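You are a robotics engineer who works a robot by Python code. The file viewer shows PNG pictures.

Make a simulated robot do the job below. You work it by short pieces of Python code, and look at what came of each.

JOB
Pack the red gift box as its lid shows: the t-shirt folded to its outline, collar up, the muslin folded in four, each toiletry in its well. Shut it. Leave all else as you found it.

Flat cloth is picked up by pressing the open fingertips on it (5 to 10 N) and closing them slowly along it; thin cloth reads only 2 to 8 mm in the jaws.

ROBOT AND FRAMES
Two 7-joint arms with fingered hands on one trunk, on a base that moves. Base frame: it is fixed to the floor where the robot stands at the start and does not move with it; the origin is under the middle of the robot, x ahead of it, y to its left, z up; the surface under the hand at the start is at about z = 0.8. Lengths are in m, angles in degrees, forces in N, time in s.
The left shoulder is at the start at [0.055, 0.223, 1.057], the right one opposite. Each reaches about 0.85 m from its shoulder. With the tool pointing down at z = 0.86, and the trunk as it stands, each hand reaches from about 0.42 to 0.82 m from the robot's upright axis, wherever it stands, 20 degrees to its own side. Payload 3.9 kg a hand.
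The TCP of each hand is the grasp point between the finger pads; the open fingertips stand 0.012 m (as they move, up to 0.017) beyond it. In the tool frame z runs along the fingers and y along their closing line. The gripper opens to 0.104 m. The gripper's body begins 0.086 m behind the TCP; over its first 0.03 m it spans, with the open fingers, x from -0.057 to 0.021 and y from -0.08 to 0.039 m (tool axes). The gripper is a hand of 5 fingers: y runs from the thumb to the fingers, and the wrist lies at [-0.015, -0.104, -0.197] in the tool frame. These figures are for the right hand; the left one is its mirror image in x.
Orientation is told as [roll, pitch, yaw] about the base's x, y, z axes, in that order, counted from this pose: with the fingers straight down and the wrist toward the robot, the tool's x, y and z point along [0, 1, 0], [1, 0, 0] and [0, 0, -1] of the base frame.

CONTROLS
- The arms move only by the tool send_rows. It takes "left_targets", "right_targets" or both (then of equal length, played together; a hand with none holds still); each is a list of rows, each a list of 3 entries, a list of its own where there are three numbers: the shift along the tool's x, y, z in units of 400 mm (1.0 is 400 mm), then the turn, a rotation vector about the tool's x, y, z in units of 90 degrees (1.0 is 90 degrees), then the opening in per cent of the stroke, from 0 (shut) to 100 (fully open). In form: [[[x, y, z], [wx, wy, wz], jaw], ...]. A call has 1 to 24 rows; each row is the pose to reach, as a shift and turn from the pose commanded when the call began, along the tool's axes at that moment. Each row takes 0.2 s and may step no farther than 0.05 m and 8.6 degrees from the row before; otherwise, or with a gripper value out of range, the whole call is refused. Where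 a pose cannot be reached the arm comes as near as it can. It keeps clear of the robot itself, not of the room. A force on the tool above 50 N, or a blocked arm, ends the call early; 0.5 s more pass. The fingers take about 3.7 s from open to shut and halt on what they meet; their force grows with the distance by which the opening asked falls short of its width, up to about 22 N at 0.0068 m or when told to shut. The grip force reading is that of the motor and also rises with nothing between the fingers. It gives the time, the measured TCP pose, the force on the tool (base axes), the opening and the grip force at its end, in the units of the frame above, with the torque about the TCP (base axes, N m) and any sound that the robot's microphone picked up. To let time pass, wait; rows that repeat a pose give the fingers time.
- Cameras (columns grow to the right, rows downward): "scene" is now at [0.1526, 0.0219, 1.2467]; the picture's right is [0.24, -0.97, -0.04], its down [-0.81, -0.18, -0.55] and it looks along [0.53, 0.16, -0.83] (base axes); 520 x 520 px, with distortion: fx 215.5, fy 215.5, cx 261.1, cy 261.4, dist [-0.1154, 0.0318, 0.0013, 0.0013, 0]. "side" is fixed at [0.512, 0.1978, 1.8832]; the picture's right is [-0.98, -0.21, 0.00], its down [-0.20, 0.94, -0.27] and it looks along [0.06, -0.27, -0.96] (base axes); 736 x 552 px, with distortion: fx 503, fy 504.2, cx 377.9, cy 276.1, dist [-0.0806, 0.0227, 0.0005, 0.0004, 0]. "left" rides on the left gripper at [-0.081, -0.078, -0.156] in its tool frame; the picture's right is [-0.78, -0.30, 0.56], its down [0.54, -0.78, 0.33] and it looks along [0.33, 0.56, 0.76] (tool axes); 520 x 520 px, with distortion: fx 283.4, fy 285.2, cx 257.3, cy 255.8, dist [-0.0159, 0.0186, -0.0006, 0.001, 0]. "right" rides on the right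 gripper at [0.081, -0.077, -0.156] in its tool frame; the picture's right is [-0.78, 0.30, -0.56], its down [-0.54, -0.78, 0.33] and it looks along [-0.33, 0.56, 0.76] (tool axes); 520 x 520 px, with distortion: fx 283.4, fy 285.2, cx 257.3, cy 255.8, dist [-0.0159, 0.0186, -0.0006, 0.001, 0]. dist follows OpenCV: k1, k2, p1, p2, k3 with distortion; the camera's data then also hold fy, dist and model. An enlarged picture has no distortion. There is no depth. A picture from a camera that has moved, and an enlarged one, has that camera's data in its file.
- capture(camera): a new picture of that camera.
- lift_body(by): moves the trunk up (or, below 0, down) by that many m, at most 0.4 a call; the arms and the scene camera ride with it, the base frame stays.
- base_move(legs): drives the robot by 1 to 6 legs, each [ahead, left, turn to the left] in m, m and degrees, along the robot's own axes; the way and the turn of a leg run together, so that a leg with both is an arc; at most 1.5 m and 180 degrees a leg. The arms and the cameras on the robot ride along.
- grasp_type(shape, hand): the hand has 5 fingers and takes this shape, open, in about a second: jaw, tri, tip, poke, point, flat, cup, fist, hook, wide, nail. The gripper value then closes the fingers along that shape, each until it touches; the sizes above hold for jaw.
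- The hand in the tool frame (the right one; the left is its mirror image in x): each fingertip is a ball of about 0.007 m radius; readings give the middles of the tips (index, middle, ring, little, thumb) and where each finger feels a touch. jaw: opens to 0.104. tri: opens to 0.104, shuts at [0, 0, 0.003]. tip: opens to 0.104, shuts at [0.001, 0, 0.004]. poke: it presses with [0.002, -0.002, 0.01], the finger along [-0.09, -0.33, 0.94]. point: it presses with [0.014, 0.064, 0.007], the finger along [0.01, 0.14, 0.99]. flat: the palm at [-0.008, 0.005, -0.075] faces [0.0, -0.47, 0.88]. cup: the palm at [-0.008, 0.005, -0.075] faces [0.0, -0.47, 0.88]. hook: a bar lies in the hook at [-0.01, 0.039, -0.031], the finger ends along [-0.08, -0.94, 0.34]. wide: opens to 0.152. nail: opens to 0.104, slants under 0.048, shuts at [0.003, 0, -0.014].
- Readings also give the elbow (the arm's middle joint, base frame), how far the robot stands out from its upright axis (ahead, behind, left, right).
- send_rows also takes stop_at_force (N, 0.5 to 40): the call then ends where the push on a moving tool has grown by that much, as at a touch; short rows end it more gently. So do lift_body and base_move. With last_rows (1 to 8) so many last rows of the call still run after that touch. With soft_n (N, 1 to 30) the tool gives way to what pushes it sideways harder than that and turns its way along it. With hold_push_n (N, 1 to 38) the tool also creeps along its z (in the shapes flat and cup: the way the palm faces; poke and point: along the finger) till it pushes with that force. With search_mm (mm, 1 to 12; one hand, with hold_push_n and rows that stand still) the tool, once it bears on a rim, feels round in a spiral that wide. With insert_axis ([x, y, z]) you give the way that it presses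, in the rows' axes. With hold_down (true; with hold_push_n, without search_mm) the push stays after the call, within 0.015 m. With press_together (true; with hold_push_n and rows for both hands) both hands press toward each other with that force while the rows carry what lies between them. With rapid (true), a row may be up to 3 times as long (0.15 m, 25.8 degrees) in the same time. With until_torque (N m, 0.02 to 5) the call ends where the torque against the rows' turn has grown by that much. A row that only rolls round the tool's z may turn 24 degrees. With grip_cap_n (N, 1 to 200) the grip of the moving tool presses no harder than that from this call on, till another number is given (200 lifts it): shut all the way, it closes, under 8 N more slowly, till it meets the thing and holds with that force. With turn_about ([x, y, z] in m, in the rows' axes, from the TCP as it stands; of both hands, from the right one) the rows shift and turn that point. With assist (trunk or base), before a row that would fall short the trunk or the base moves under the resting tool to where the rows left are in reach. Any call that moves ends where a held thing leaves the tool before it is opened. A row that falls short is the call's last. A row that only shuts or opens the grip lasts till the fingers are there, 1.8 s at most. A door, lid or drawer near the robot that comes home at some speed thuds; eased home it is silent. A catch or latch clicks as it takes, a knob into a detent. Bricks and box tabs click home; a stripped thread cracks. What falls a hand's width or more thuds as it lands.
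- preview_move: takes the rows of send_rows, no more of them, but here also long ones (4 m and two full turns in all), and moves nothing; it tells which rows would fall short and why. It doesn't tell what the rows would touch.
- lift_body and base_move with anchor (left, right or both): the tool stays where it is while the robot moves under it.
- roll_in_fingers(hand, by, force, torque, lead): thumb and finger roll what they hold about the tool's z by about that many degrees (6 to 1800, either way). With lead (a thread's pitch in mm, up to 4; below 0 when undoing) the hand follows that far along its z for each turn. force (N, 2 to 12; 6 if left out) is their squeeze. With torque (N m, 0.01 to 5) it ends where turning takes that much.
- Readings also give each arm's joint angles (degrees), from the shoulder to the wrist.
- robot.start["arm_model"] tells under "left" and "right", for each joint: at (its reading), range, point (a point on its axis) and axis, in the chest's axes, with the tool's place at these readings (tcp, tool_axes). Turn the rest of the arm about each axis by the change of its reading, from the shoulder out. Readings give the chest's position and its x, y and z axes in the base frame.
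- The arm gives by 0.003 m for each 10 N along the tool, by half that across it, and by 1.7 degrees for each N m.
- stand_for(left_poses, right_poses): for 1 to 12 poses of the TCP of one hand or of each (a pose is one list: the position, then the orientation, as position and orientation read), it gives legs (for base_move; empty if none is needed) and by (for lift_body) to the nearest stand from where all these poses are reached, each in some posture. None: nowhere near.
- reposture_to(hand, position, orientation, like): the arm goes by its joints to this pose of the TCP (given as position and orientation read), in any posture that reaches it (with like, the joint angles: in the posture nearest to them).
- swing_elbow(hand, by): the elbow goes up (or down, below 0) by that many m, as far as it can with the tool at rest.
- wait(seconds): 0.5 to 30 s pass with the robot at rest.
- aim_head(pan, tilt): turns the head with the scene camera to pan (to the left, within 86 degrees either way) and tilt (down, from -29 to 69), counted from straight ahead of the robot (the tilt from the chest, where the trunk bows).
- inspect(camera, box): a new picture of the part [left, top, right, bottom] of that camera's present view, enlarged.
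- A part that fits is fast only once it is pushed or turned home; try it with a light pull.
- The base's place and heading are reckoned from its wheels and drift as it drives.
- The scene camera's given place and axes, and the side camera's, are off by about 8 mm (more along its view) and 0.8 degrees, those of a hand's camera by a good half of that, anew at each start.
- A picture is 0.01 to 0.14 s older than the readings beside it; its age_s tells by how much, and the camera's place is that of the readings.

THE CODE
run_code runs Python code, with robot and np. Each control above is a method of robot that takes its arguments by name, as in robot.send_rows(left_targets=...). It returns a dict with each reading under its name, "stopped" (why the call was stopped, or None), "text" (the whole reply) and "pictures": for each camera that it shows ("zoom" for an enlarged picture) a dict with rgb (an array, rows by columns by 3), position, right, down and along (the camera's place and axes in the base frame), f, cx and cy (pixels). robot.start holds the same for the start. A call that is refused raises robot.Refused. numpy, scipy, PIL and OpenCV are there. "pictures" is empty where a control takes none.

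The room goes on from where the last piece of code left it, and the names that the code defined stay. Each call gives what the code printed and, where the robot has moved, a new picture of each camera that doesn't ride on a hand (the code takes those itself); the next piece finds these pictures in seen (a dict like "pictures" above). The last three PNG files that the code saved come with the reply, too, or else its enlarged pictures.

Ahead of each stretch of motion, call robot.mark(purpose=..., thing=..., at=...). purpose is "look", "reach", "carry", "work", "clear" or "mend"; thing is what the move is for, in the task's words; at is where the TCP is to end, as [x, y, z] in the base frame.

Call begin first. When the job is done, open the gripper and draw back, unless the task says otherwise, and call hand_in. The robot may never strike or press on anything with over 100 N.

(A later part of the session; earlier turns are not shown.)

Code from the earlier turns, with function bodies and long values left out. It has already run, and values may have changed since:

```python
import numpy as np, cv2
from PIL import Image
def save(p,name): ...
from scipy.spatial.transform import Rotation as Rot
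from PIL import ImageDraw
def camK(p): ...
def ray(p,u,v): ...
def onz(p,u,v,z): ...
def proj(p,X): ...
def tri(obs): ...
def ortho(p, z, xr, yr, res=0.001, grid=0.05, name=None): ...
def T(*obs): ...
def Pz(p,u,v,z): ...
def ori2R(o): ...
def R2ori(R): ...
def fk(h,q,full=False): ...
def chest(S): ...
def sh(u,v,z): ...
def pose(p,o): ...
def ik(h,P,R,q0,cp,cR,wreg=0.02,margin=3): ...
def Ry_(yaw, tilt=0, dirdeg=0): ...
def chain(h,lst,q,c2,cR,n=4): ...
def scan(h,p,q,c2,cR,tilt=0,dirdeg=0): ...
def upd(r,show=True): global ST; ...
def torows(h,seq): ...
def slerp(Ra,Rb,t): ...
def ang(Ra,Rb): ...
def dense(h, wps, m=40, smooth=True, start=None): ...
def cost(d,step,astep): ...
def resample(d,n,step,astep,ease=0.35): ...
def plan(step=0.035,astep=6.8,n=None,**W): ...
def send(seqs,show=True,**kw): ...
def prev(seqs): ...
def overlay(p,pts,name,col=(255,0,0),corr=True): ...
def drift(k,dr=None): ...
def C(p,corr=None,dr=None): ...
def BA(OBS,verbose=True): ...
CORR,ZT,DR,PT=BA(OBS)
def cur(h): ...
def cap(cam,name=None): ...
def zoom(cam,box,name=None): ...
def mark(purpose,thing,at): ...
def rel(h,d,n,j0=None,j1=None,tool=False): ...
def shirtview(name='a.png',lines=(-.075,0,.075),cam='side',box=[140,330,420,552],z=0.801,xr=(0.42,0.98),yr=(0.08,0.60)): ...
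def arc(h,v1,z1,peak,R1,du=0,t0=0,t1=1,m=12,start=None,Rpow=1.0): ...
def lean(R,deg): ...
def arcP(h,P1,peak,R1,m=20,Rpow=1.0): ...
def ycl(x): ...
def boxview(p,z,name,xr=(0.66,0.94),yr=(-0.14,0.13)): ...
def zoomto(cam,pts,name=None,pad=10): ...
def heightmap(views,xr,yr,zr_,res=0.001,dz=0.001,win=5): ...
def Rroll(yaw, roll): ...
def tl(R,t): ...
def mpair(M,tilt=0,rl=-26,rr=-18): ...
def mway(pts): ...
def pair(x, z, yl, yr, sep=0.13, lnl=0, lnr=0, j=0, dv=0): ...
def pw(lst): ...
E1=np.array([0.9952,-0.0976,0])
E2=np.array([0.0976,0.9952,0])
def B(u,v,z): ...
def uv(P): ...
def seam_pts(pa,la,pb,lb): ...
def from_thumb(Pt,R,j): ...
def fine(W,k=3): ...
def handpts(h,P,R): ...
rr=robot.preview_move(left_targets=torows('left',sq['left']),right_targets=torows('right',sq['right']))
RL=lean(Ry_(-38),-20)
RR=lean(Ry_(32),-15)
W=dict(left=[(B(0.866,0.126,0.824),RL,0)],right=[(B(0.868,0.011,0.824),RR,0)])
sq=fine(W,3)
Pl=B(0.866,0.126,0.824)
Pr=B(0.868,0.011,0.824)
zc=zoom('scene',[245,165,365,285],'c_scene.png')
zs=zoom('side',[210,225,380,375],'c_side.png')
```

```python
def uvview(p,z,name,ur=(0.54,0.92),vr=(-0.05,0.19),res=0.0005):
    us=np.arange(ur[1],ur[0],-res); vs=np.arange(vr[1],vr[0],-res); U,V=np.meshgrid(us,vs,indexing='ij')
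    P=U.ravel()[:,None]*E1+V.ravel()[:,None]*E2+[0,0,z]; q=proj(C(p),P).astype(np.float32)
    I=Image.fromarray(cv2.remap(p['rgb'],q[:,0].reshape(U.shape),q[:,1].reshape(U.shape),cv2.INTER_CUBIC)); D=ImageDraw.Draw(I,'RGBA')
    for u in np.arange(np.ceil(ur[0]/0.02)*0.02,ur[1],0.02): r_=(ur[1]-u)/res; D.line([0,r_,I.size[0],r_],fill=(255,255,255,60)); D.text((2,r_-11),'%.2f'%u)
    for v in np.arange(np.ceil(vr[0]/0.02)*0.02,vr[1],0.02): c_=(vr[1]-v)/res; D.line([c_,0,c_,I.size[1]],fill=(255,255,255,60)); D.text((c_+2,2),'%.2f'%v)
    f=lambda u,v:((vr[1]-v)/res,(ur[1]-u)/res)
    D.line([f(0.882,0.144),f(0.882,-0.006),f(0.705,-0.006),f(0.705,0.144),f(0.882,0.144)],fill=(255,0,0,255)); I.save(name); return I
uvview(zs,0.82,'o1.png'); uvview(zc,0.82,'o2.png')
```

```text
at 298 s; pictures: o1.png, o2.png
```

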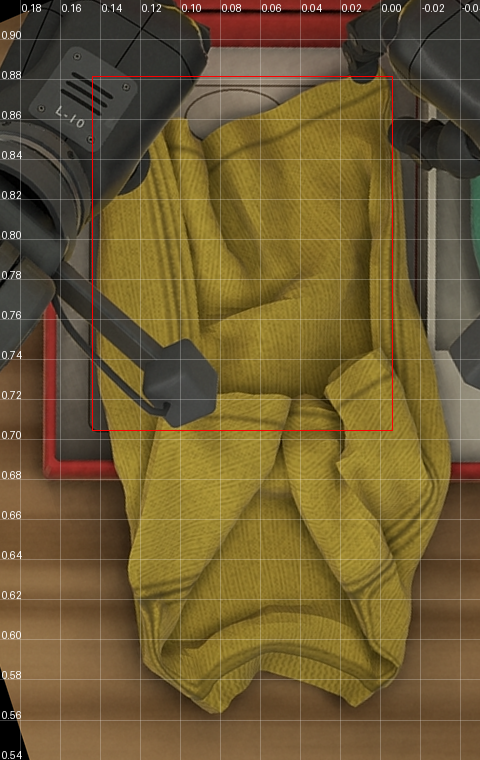

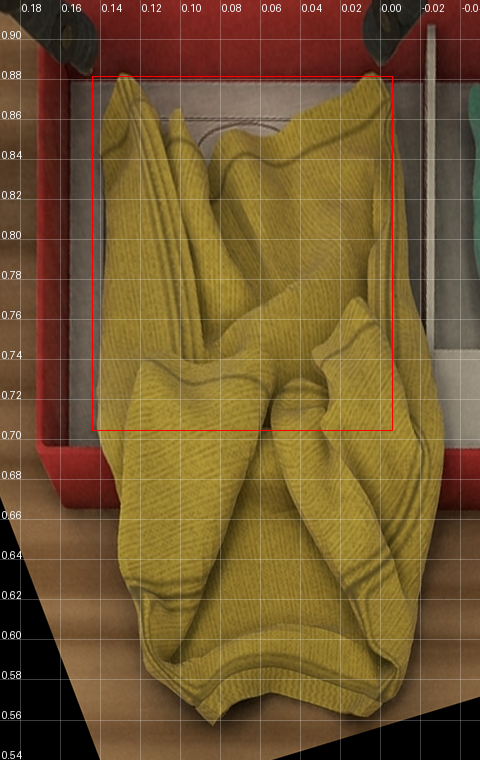

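```python
PL=B(0.587,0.101,0.82); PR=B(0.587,0.004,0.82)
def hR(h,toe,out=0,fwd=0):
    # toe-in, outward lean and forward lean in box axes
    s=1 if h=='left' else -1
    return Rot.from_rotvec(E2*np.radians(fwd)).as_matrix()@Rot.from_rotvec(-s*E1*np.radians(out)).as_matrix()@Ry_(-5.6-s*toe)
RL=hR('left',38,8); RR=hR('right',38,8)
mark('reach','t-shirt shoulders',PL)
W=dict(left=[(B(0.78,0.125,0.925),hR('left',36,8,-8),24),(B(0.66,0.11,0.915),RL,27),(PL+[0,0,0.055],RL,27)],right=[(B(0.78,0.005,0.925),hR('right',38,8,-8),24),(B(0.66,0.0,0.915),RR,27),(PR+[0,0,0.055],RR,27)])
sq=plan(step=0.03,**W); print(len(sq['left']))
W2=dict(left=W['left']+[(PL,RL,25),(B(0.72,0.122,0.94),hR('left',25,14),0),(B(0.868,0.125,0.845),hR('left',10,22),0)],right=W['right']+[(PR,RR,25),(B(0.72,0.02,0.94),hR('right',25,14),0),(B(0.868,0.017,0.845),hR('right',10,22),0)])
rr=robot.preview_move(left_targets=torows('left',W2['left']),right_targets=torows('right',W2['right'])); print(rr['text'])
print([ (j['range']) for j in robot.start['arm_model']['left']['joints']] if 'joints' in robot.start['arm_model']['left'] else robot.start['arm_model']['left'])
```

```text
10
every row is in reach
left fingertips at the last pose, as now bent (base frame): [[0.89, 0.036, 0.842], [0.874, 0.068, 0.885], [0.875, 0.087, 0.886], [0.878, 0.1, 0.888], [0.856, 0.046, 0.841]]
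right fingertips at the last pose, as now bent (base frame): [[0.881, -0.062, 0.843], [0.859, -0.09, 0.886], [0.857, -0.109, 0.887], [0.857, -0.123, 0.888], [0.845, -0.065, 0.841]]
{'at': [78.26, 67.96, -35.42, 121.1, 73.4, -98.36, 42.25], 'range': [[-66.0, 170.0], [-23.0, 147.0], [-147.0, 147.0], [2.0, 144.0], [-164.0, 164.0], [-115.0, 115.0], [-172.0, 172.0]], 'point': [[0.0381, 0.1526, 0.0006], [0.0381, 0.2221, 0.0006], [0.0742, 0.3132, -0.0067], [0.1723, 0.5214, -0.0101], [0.2246, 0.4706, 0.0566], [0.3072, 0.3338, 0.186], [0.3469, 0.3338, 0.1479]], 'axis': [[0.0001, -1.0, -0.0009], [0.2018, -0.0008, 0.9794], [-0.3674, -0.927, 0.0749], [0.6229, -0.3051, -0.7204], [-0.4016, 0.6656, -0.6291], [-0.4655, -0.7399, -0.4857], [-0.7219, -0.0001, 0.692]], 'slides': [False, False, False, False, False, False, False], 'tcp': [0.4418, 0.3188, 0.008], 'tool_axes': [[0.0003, 1.0, 0.0004], [0.9871, -0.0004, 0.1601], [0.1601, 0.0004, -0.9871]]}
at 298 s; pictures: scene, side
```

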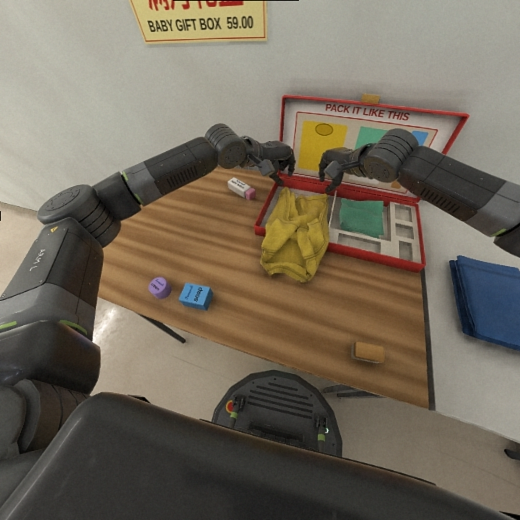

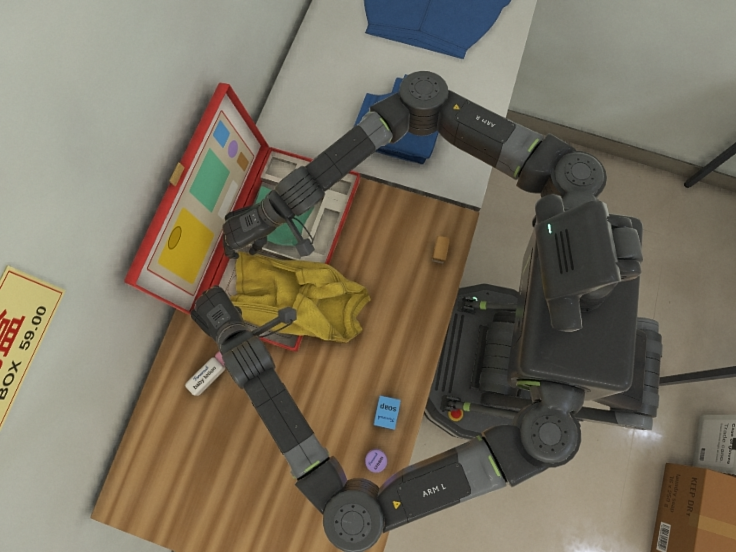

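```python
zc0=zoom('scene',[250,235,330,300]); zs0=zoom('side',[320,270,385,355])
r=send(sq)
pl=cap('left','c_left.png'); pr=cap('right','c_right.png')
Image.fromarray(zc0['rgb']).save('c_scene.png')
```

```text
t 300.6 stopped: None
  left [0.5912, 0.0478, 0.8752] [-6.4, -4.8, -43.7] F [0.1, 0.2, -0.2] w 0.0238 g 0.1 q [94.0, 57.8, -83.4, 130.4, 72.2, -54.5, 35.6]
  right [0.583, -0.0509, 0.8761] [6.4, -5.2, 32.0] F [0.2, -0.1, -0.3] w 0.0261 g 0.0 q [95.9, 35.8, -85.9, 130.9, 53.1, -70.1, 70.5]
at 301 s; pictures: scene, side, c_left.png, c_right.png, c_scene.png
```

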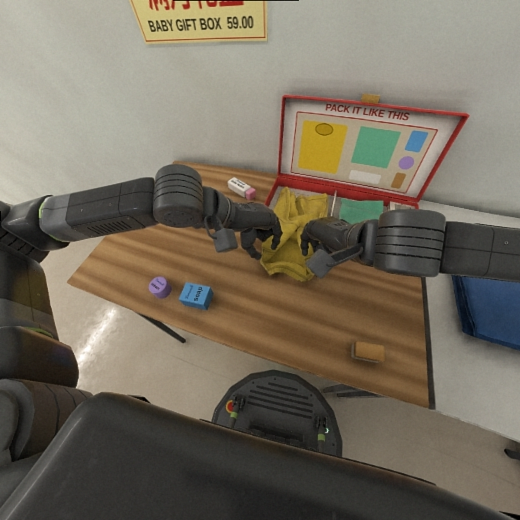

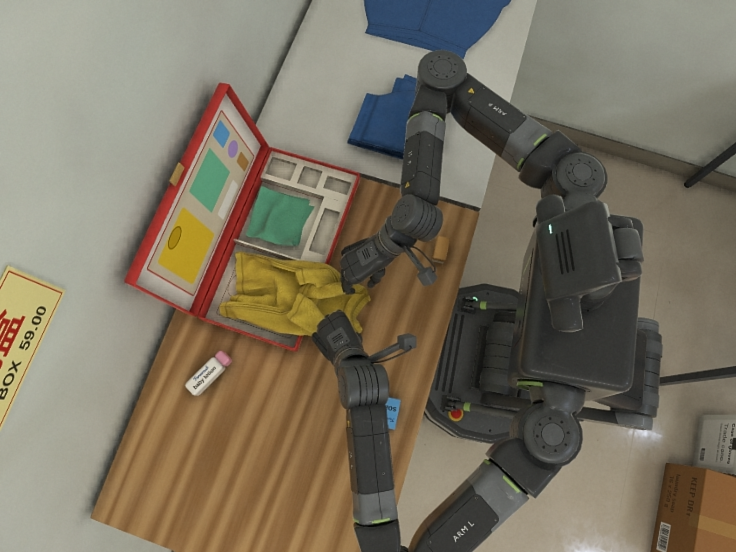

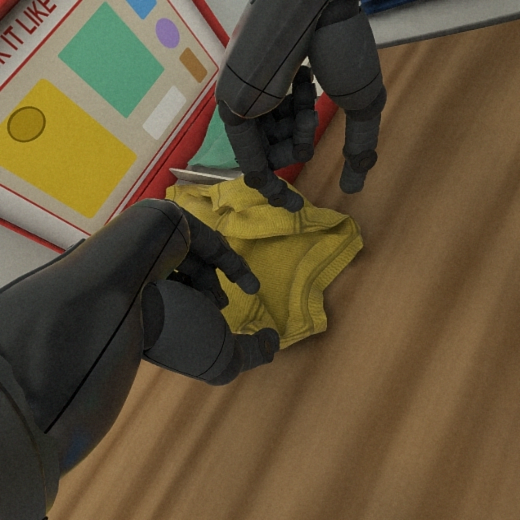

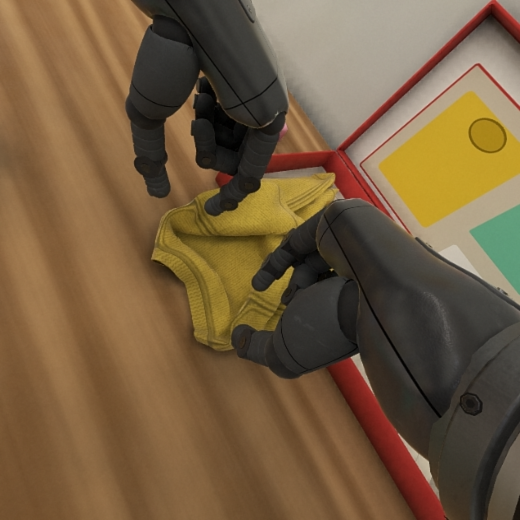

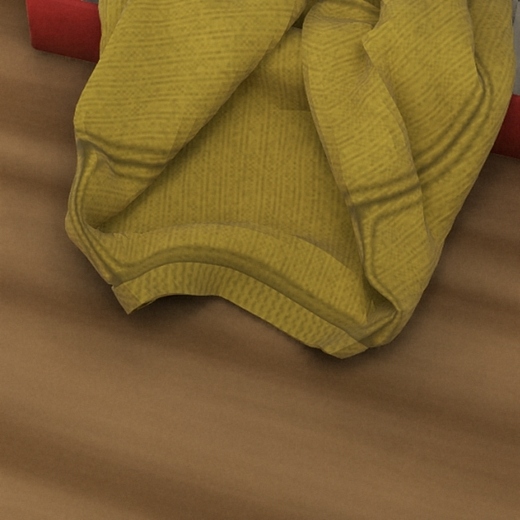

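```python
for nm,o in [('L neck',[(zc0,128,315),(pl,326,330),(pr,151,258)]),('R neck',[(zc0,341,358),(pl,362,248),(pr,197,341)]),('L seam',[(zc0,77,137),(pr,197,203)]),('L bend',[(zc0,66,222),(pr,162,215)]),('R bend',[(zc0,405,330),(pl,356,221),(pr,222,351)])]:
    X,e=T(*o); print(nm,uv(X),e)
uvview(zs0,0.815,'o1.png',ur=(0.54,0.68),vr=(-0.05,0.16),res=0.0003)
zs=zoom('side',[215,235,335,350],'c_side.png')
```

```text
L neck [0.5663 0.0855 0.8042] [0.0013, 0.0008, 0.0018]
R neck [0.5728 0.0056 0.7991] [0.0011, 0.0006, 0.0011]
L seam [0.6397 0.1305 0.8036] [0.0006, 0.0006]
L bend [0.5915 0.1186 0.8148] [0.0, 0.0]
R bend [ 0.5837 -0.0129  0.8109] [0.0006, 0.0002, 0.0004]
at 301 s; pictures: o1.png, c_side.png
```

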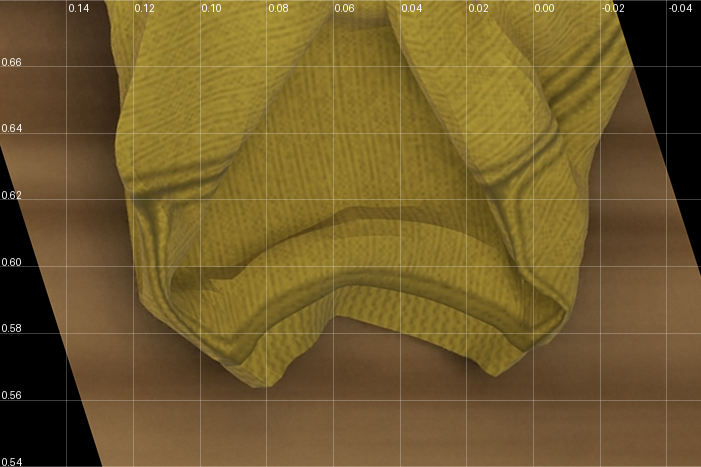

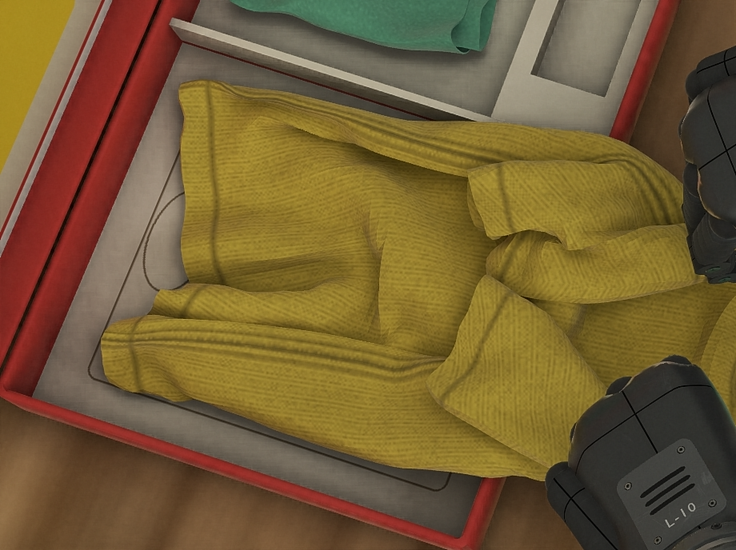

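```python
PL=B(0.592,0.103,0.815); PR=B(0.590,0.000,0.815)
RL=hR('left',38,4); RR=hR('right',38,4)
sq=plan(step=0.013,left=[(PL,RL,28)],right=[(PR,RR,28)])
r=send(sq)
if not r['stopped']:
    mark('work','t-shirt shoulders',PL)
    js=[28,28,28,25,22,19,16,13,10,7,4,1,0,0]
    dz=[-0.002,-0.004]+[-0.005]*12
    sq={'left':[(PL+[0,0,d],RL,j) for j,d in zip(js,dz)],'right':[(PR+[0,0,d],RR,j) for j,d in zip(js,dz)]}
    r=send(sq,hold_push_n=6); print(r['left_fingertips'],r['right_fingertips'])
pl=cap('left','c_left.png'); pr=cap('right','c_right.png')
```

```text
t 302.1 stopped: None
  left [0.5969, 0.0475, 0.815] [-2.9, -2.4, -43.6] F [0.2, -0.1, -0.3] w 0.0257 g 0.0 q [88.8, 54.7, -88.7, 128.8, 59.9, -53.7, 38.7]
  right [0.5846, -0.0553, 0.8142] [3.2, -2.3, 32.6] F [-0.2, 0.0, 0.2] w 0.0273 g 0.1 q [91.0, 34.1, -92.4, 128.5, 45.2, -69.4, 70.1]
t 307.9 stopped: None
  left [0.5976, 0.0464, 0.8115] [-3.3, -2.9, -43.6] F [0.4, -0.6, 5.8] w 0.0055 g 22.3 q [87.7, 54.8, -88.6, 128.4, 59.1, -52.7, 38.5]
  right [0.5848, -0.0534, 0.81] [3.2, -2.6, 32.6] F [-0.5, 0.4, 5.7] w 0.0074 g 21.9 q [90.1, 33.8, -92.4, 128.0, 44.1, -69.1, 70.1]
[[-0.002, 0.007, 0.003], [0.008, -0.0018, -0.0583], [0.0247, -0.005, -0.0649], [0.037, -0.0045, -0.0701], [-0.0004, -0.0066, 0.0024]] [[0.0024, 0.0079, 0.0026], [-0.0074, -0.0023, -0.059], [-0.0248, -0.0036, -0.0646], [-0.0369, -0.0049, -0.0713], [0.0018, -0.0059, 0.0022]]
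at 308 s; pictures: scene, side, c_left.png, c_right.png
```

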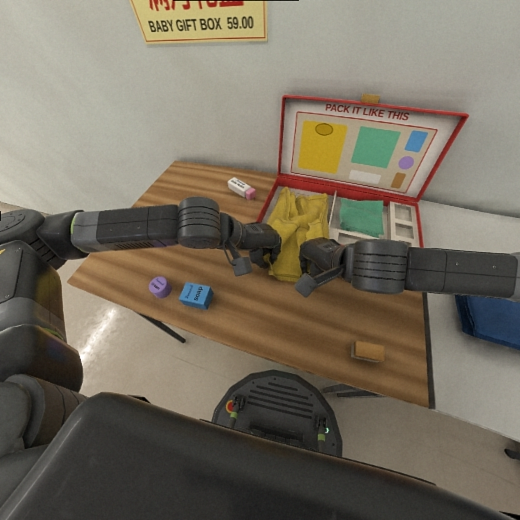

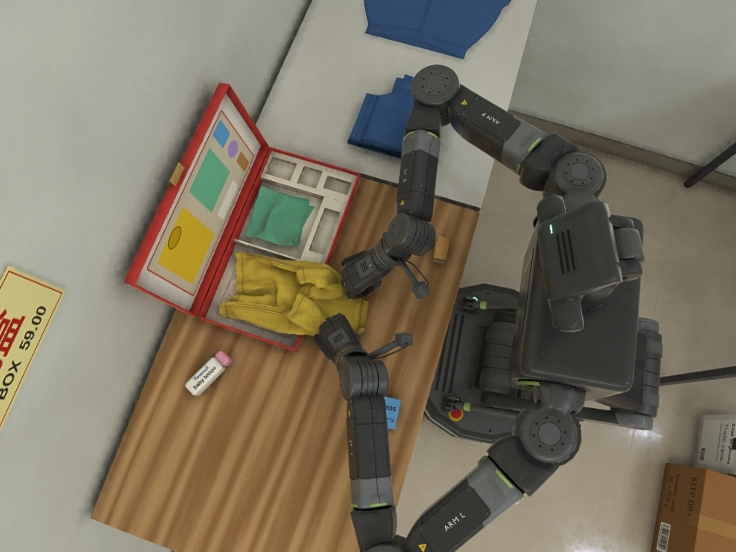

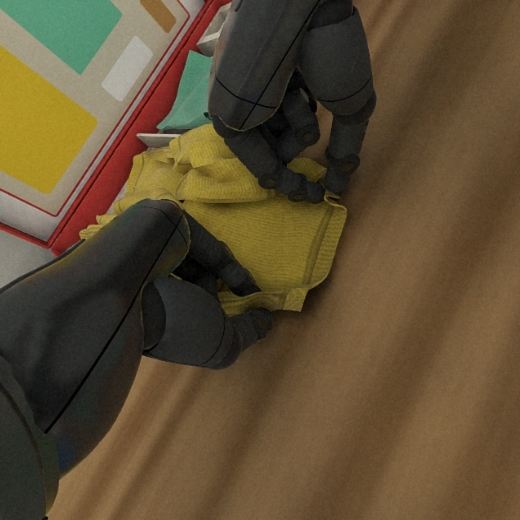

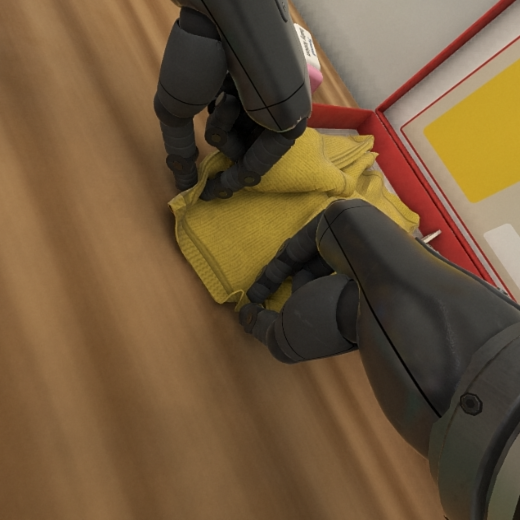

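```python
mark('work','t-shirt top half',B(0.865,0.122,0.845))
def pp(u,vc,z,toe,out,fwd,sep=0.104): return (B(u,vc+sep/2,z),hR('left',toe,out,fwd),0),(B(u,vc-sep/2,z),hR('right',toe,out,fwd),0)
def ppw(L): P=[pp(*a) for a in L]; return dict(left=[p[0] for p in P],right=[p[1] for p in P])
W=ppw([(0.594,0.052,0.832,38,4,0,0.102),(0.61,0.056,0.875,36,6,2),(0.655,0.066,0.922,30,11,6),(0.72,0.078,0.948,22,16,10),(0.785,0.080,0.938,14,20,10),(0.825,0.075,0.908,11,22,7)])
sq=plan(step=0.02,**W); print(len(sq['left']))
rr=robot.preview_move(left_targets=torows('left',sq['left']),right_targets=torows('right',sq['right'])); print(rr['text'][:200])
if 'every row is in reach' in rr['text']:
    r=send(sq)
    pl=cap('left','c_left.png'); zc=zoom('scene',[245,150,365,270],'c_scene.png'); zs=zoom('side',[200,225,370,375],'c_side.png')
```

```text
17
every row is in reach
left fingertips at the last pose, as now bent (base frame): [[0.838, 0.045, 0.902], [0.841, 0.079, 0.956], [0.844, 0.097, 0.956], [0.846, 0.11, 0.955], [0.824, 0.05, 0.903]]
righ
t 312.3 stopped: None
  left [0.8317, 0.0503, 0.9043] [-22.5, 3.2, -15.5] F [0.2, -0.6, -0.5] w 0.0055 g 22.1 q [97.0, 32.6, -80.0, 71.6, 89.6, -58.3, 30.2]
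  right [0.822, -0.0563, 0.9036] [22.6, 2.9, 4.1] F [0.0, 0.0, -0.3] w 0.0074 g 21.6 q [96.0, 22.8, -79.1, 77.3, 69.5, -61.6, 60.8]
at 312 s; pictures: scene, side, c_left.png, c_scene.png, c_side.png
```

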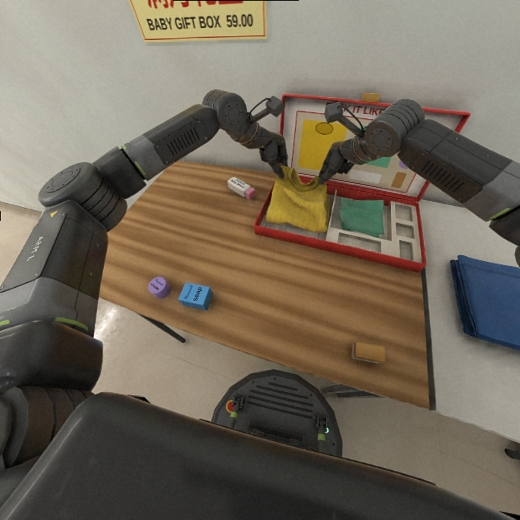

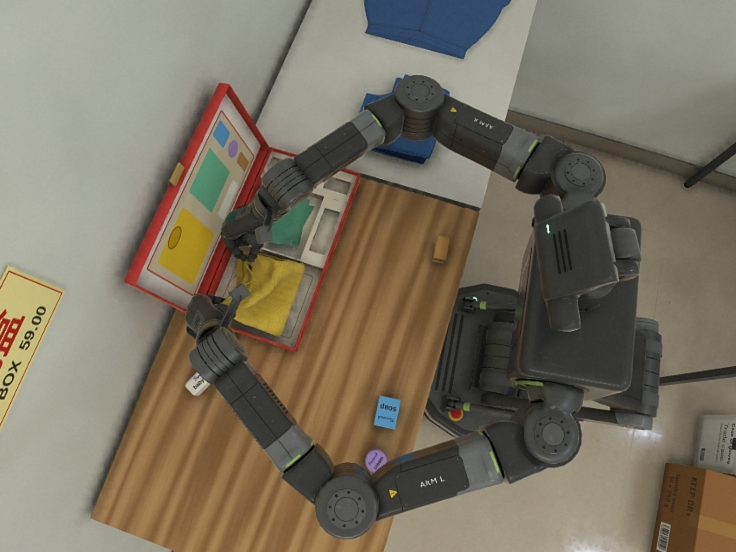

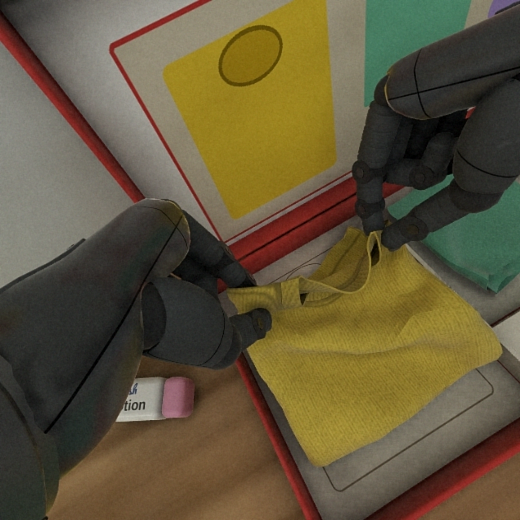

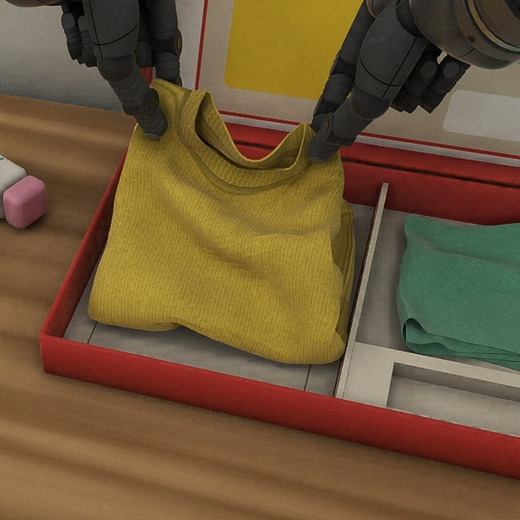

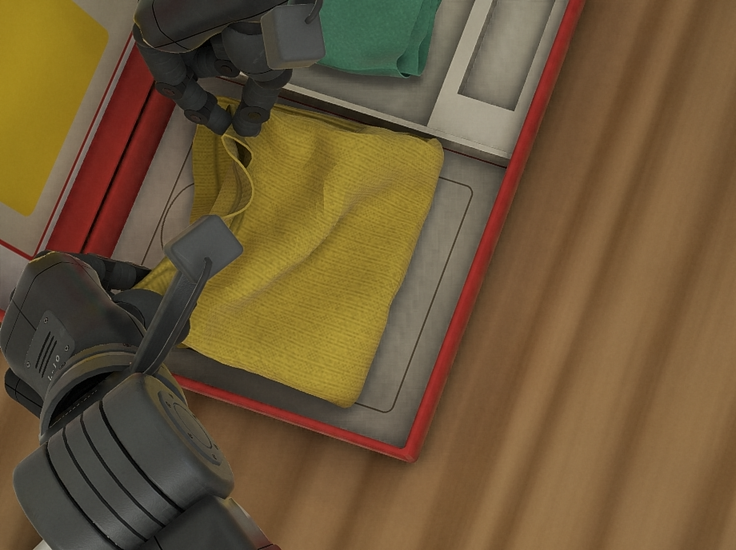

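```python
zs=zoom('side',[215,240,325,350])
uvview(zs,0.82,'o1.png',ur=(0.67,0.92),vr=(-0.05,0.19),res=0.0004)
pr=cap('right','c_right.png')
zl=zoom('left',[220,200,520,500],'c_left.png')
```

```text
at 312 s; pictures: o1.png, c_right.png, c_left.png
```

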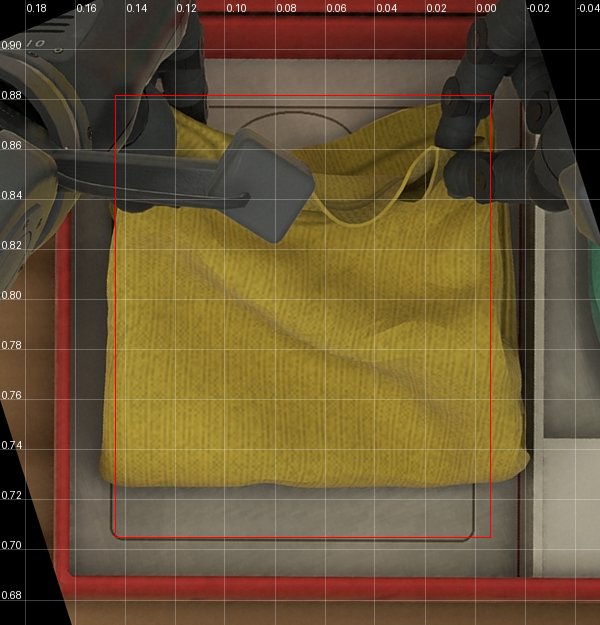

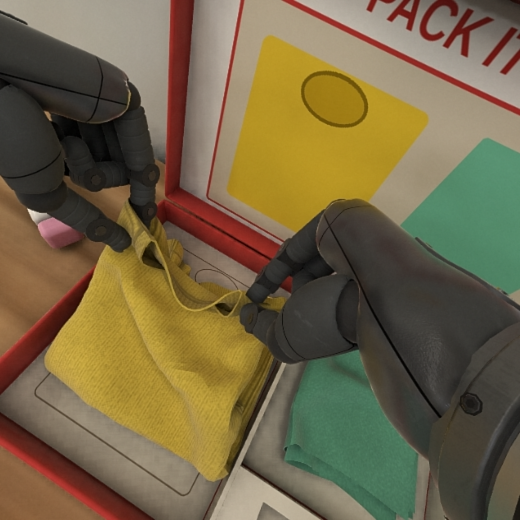

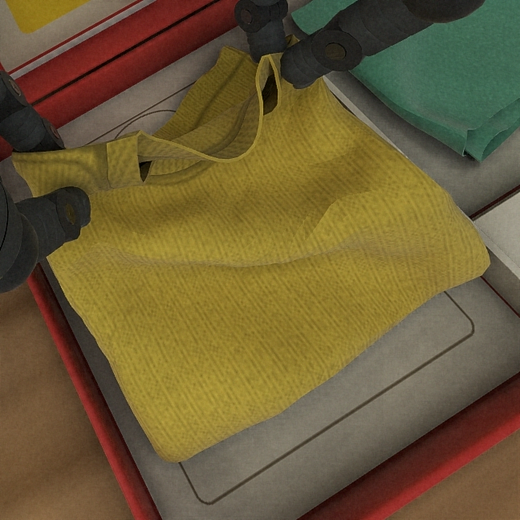

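```python
za=zoom('right',[130,0,290,260],'c_right.png'); zb=zoom('scene',[260,85,320,195],'c_scene.png'); zs2=zoom('side',[115,240,235,335],'c_side.png')
```

```text
at 312 s; pictures: c_right.png, c_scene.png, c_side.png
```

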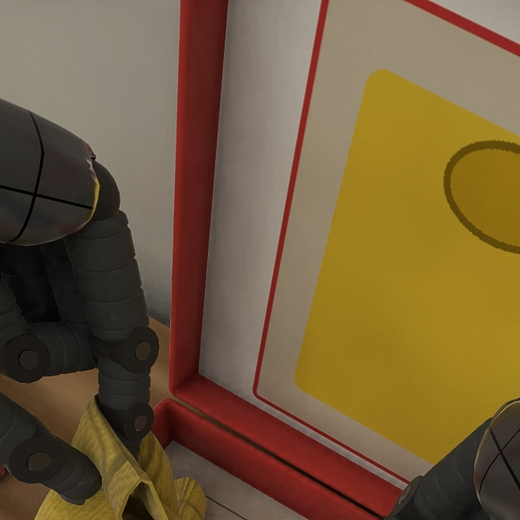

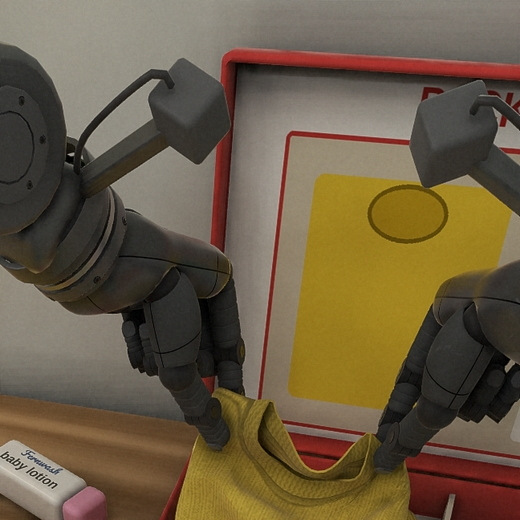

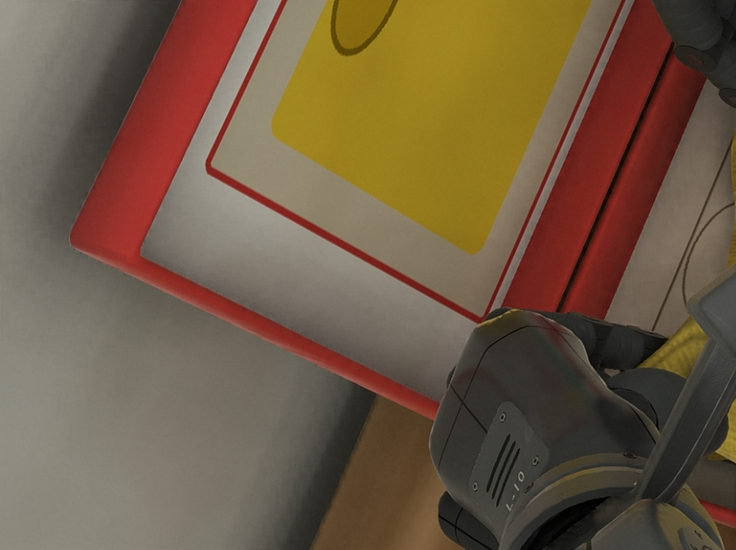

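```python
X,e=T((zs2,140,255),(zb,233,63)); print('rim top inner',uv(X),e)
for pose in [(0.872,0.069,0.842,10,22,-6),(0.872,0.069,0.842,16,18,-10)]:
    a_,b_=pp(*pose); H=handpts('left',a_[0],a_[1]); print(np.c_[H,np.round(0.909+(H[:,2]-0.84)*0.17-H[:,0],4)])
print(uv(cur('left')[0]),uv(cur('right')[0]))
```

```text
rim top inner [0.9496 0.1614 1.05  ] [0.0016, 0.0016]
[[0.8973 0.1711 0.8623 0.0155]
 [0.9117 0.1797 0.8765 0.0035]
 [0.9157 0.191  0.8941 0.0025]
 [0.9132 0.2005 0.9116 0.008 ]
 [0.8541 0.2184 0.9199 0.0685]
 [0.9124 0.1607 0.8843 0.0041]
 [0.907  0.1295 0.8856 0.0098]
 [0.8948 0.1226 0.86   0.0176]
 [0.8335 0.1363 0.8589 0.0787]]
[[0.899  0.1668 0.869  0.0149]
 [0.9125 0.173  0.8854 0.0042]
 [0.9154 0.1824 0.9041 0.0045]
 [0.9118 0.1907 0.9221 0.0112]
 [0.8539 0.2132 0.9258 0.0697]
 [0.9107 0.1534 0.8915 0.0071]
 [0.9026 0.1229 0.8895 0.0148]
 [0.8928 0.1191 0.8623 0.02  ]
 [0.8333 0.1384 0.8561 0.0784]]
[0.8251 0.1284 0.9043] [0.8258 0.0214 0.9036]
at 312 s; pictures: none, as the robot has not moved
```

```python
a1=pp(0.848,0.072,0.882,12,21,0); a2=pp(0.861,0.071,0.858,14,19,-7); a3=pp(0.865,0.071,0.842,14,19,-8)
W=dict(left=[a1[0],a2[0],a3[0]],right=[(a[1][0]+E1*d,a[1][1],0) for a,d in [(a1,0.002),(a2,0.004),(a3,0.005)]])
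sq=plan(step=0.012,**W); print(len(sq['left']))
r=send(sq)
zl=zoom('left',[200,170,520,490],'c_left.png'); zc=zoom('scene',[245,150,365,270],'c_scene.png'); zs=zoom('side',[190,225,330,365],'c_side.png')
```

```text
7
t 314.4 stopped: None
  left [0.8711, 0.0404, 0.8419] [-16.6, -12.4, -19.2] F [0.2, 0.1, 0.5] w 0.0055 g 21.9 q [89.1, 32.1, -82.9, 71.9, 77.1, -37.2, 26.1]
  right [0.8652, -0.062, 0.8417] [16.6, -12.1, 8.1] F [-0.1, 0.1, -0.2] w 0.0074 g 21.8 q [89.2, 22.5, -84.0, 75.6, 50.0, -45.9, 61.3]
at 315 s; pictures: scene, side, c_left.png, c_scene.png, c_side.png
```

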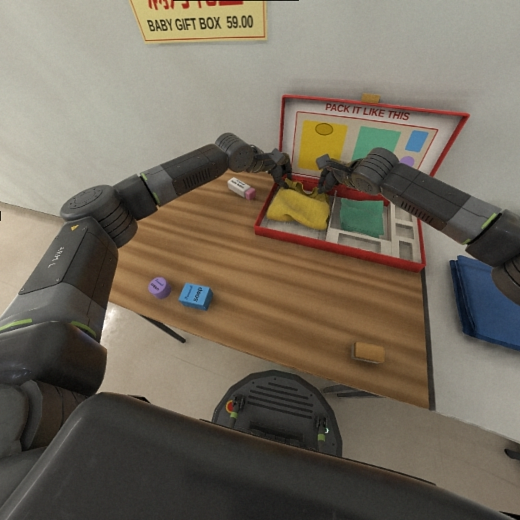

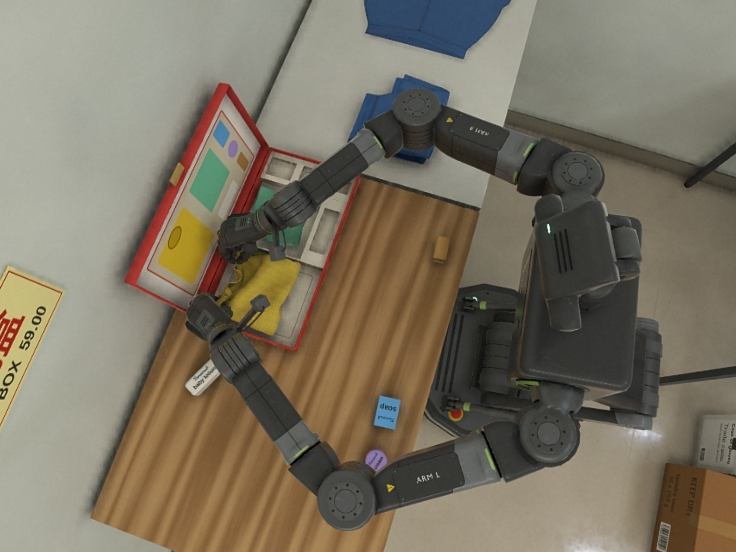

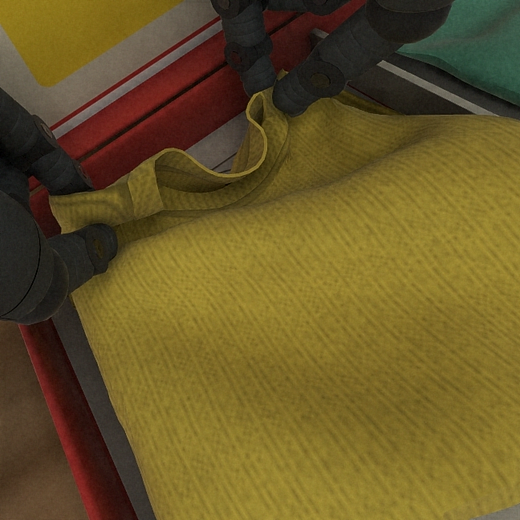

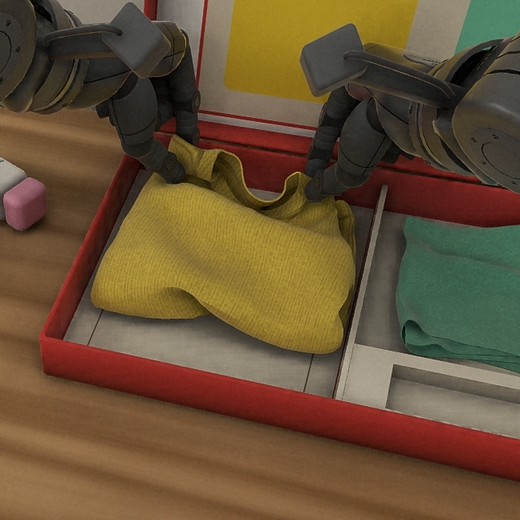

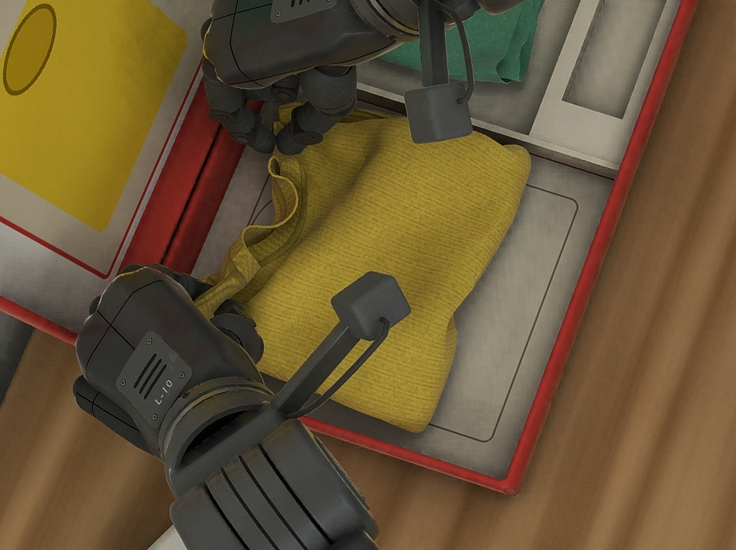

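```python
mark('clear','t-shirt',B(0.84,0.125,0.91))
L=[];Rr=[]
for u,z,fwd,j in [(0.865,0.839,-9,0),(0.867,0.838,-12,7),(0.871,0.838,-15,12),(0.877,0.840,-19,14),(0.882,0.845,-22,14),(0.883,0.855,-23,14),(0.880,0.872,-22,15),(0.868,0.892,-18,17),(0.845,0.912,-12,20)]:
    a=pp(u,0.071,z,15,18,fwd); L.append((a[0][0],a[0][1],j)); Rr.append((a[1][0]+E1*0.002,a[1][1],j))
    H=handpts('left',a[0][0],a[0][1]); print(np.round((0.909+(H[:,2]-0.84)*0.17-H[:,0]).min(),4),end=' ')
r=send(dict(left=L,right=Rr))
zl=zoom('left',[200,170,520,490],'c_left.png'); zc=zoom('scene',[245,150,365,270],'c_scene.png'); zs=zoom('side',[190,225,330,365],'c_side.png')
```

```text
0.0104 0.0109 0.0096 0.0077 0.0064 0.0081 0.013 0.0245 0.0455 t 317.0 stopped: None
  left [0.8501, 0.0433, 0.9116] [-14.4, -16.1, -20.4] F [0.6, -0.4, -0.1] w 0.0183 g 0.1 q [94.8, 37.2, -82.1, 82.5, 72.9, -41.2, 32.9]
  right [0.8426, -0.0617, 0.9116] [14.7, -16.4, 9.1] F [0.1, 0.3, -0.1] w 0.0187 g 0.1 q [95.3, 26.1, -83.4, 86.2, 48.1, -52.3, 65.7]
at 317 s; pictures: scene, side, c_left.png, c_scene.png, c_side.png
```

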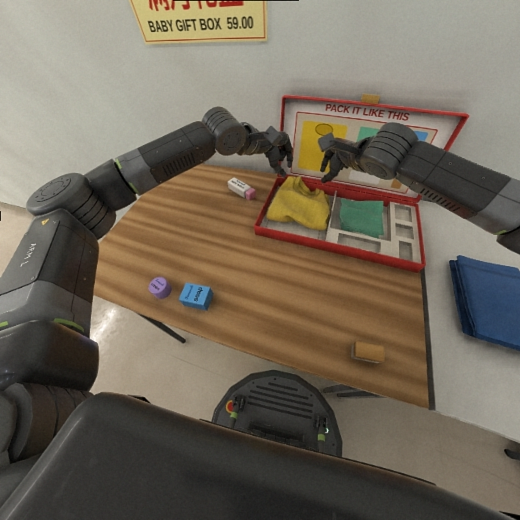

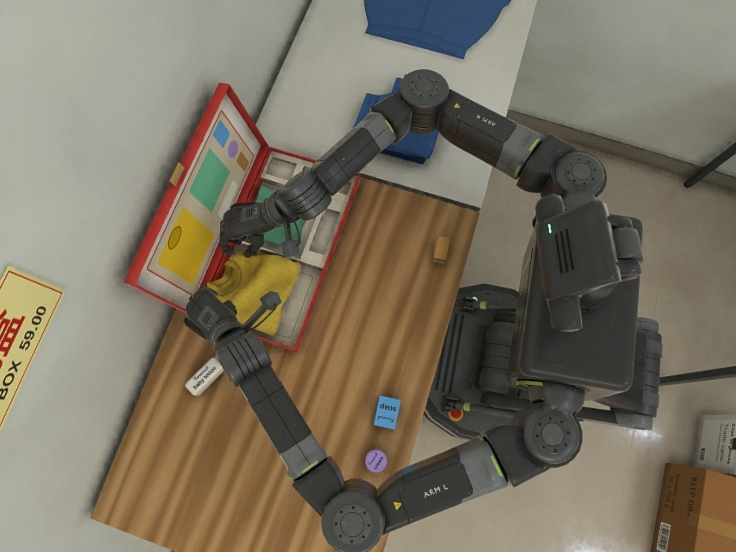

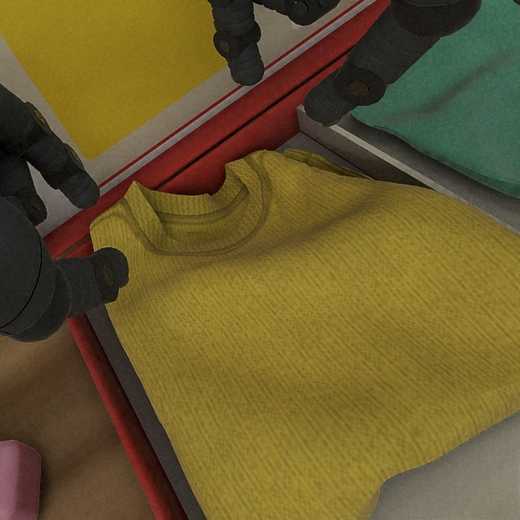

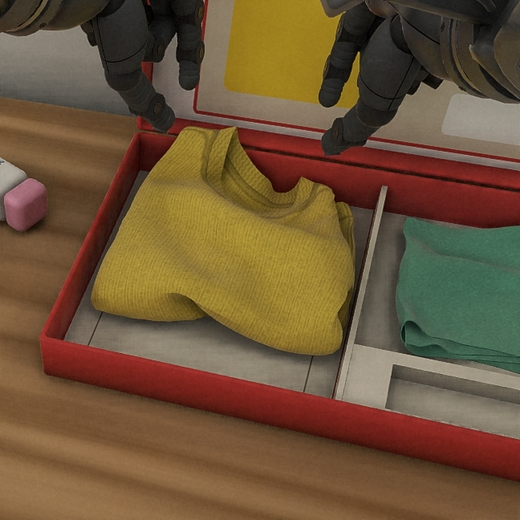

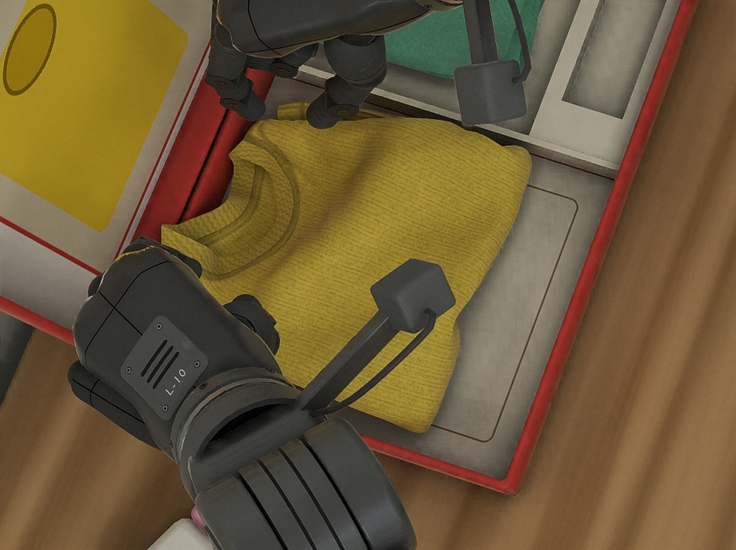

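```python
zs=zoom('side',[205,240,325,350])
uvview(zs,0.82,'o1.png',ur=(0.67,0.93),vr=(-0.05,0.19),res=0.0004)
pr=cap('right','c_right.png'); pl=cap('left','c_left.png')
```

```text
at 317 s; pictures: o1.png, c_right.png, c_left.png
```

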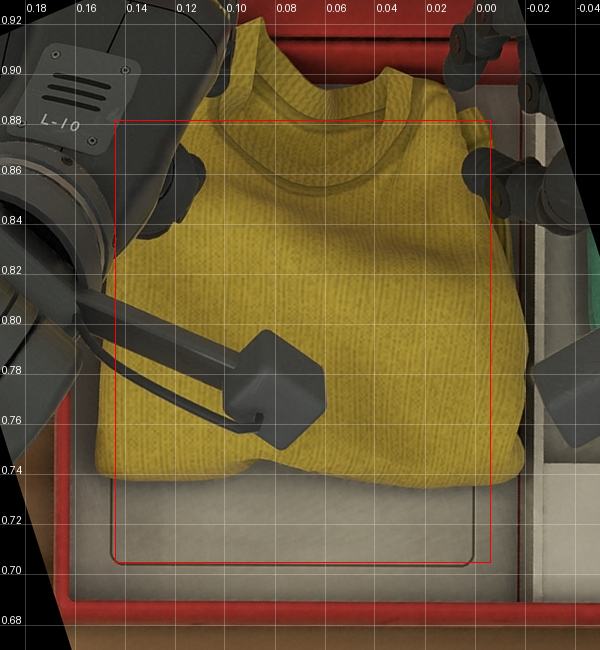

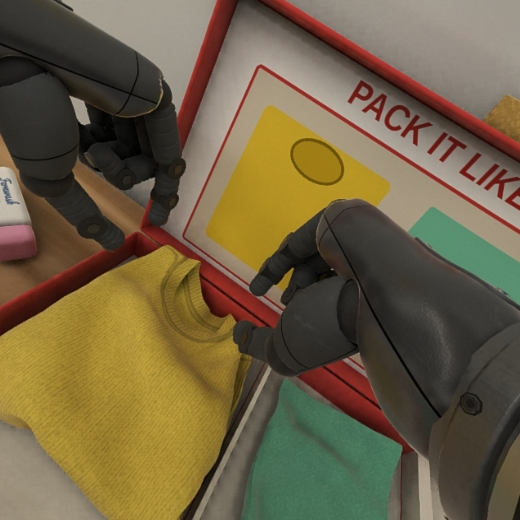

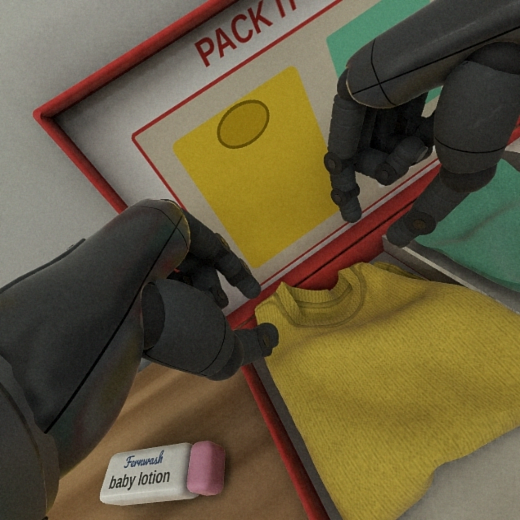

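```python
PL=B(0.749,0.135,0.82); PR=B(0.747,0.007,0.82)
RL=hR('left',20,0,-1); RR=hR('right',33,0,-1)
mark('reach','t-shirt fold corners',PL)
W=dict(left=[(B(0.785,0.133,0.905),hR('left',20,6,-4),29),(PL+[0,0,0.05],RL,30),(PL,RL,30)],right=[(B(0.785,0.009,0.905),hR('right',30,6,-4),29),(PR+[0,0,0.05],RR,30),(PR,RR,30)])
sq=plan(step=0.016,**W); print(len(sq['left']))
rr=robot.preview_move(left_targets=torows('left',sq['left']),right_targets=torows('right',sq['right'])); print(rr['text'][:200])
if 'every row is in reach' in rr['text']:
    r=send(sq)
    pl=cap('left','c_left.png'); pr=cap('right','c_right.png'); zc=zoom('scene',[245,160,365,280],'c_scene.png')
```

```text
11
every row is in reach
left fingertips at the last pose, as now bent (base frame): [[0.773, 0.057, 0.817], [0.758, 0.074, 0.867], [0.761, 0.09, 0.875], [0.765, 0.101, 0.882], [0.741, 0.072, 0.817]]
rig
t 319.7 stopped: None
  left [0.7574, 0.0636, 0.8221] [0.2, -1.3, -25.8] F [0.4, -0.2, 3.0] w 0.0296 g 0.1 q [94.5, 40.6, -90.6, 98.8, 62.0, -55.8, 40.5]
  right [0.742, -0.0632, 0.8215] [-0.8, -0.7, 27.4] F [0.2, 0.1, 0.9] w 0.03 g 0.1 q [95.0, 26.3, -91.3, 96.3, 57.1, -61.4, 50.7]
at 320 s; pictures: scene, side, c_left.png, c_right.png, c_scene.png
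```

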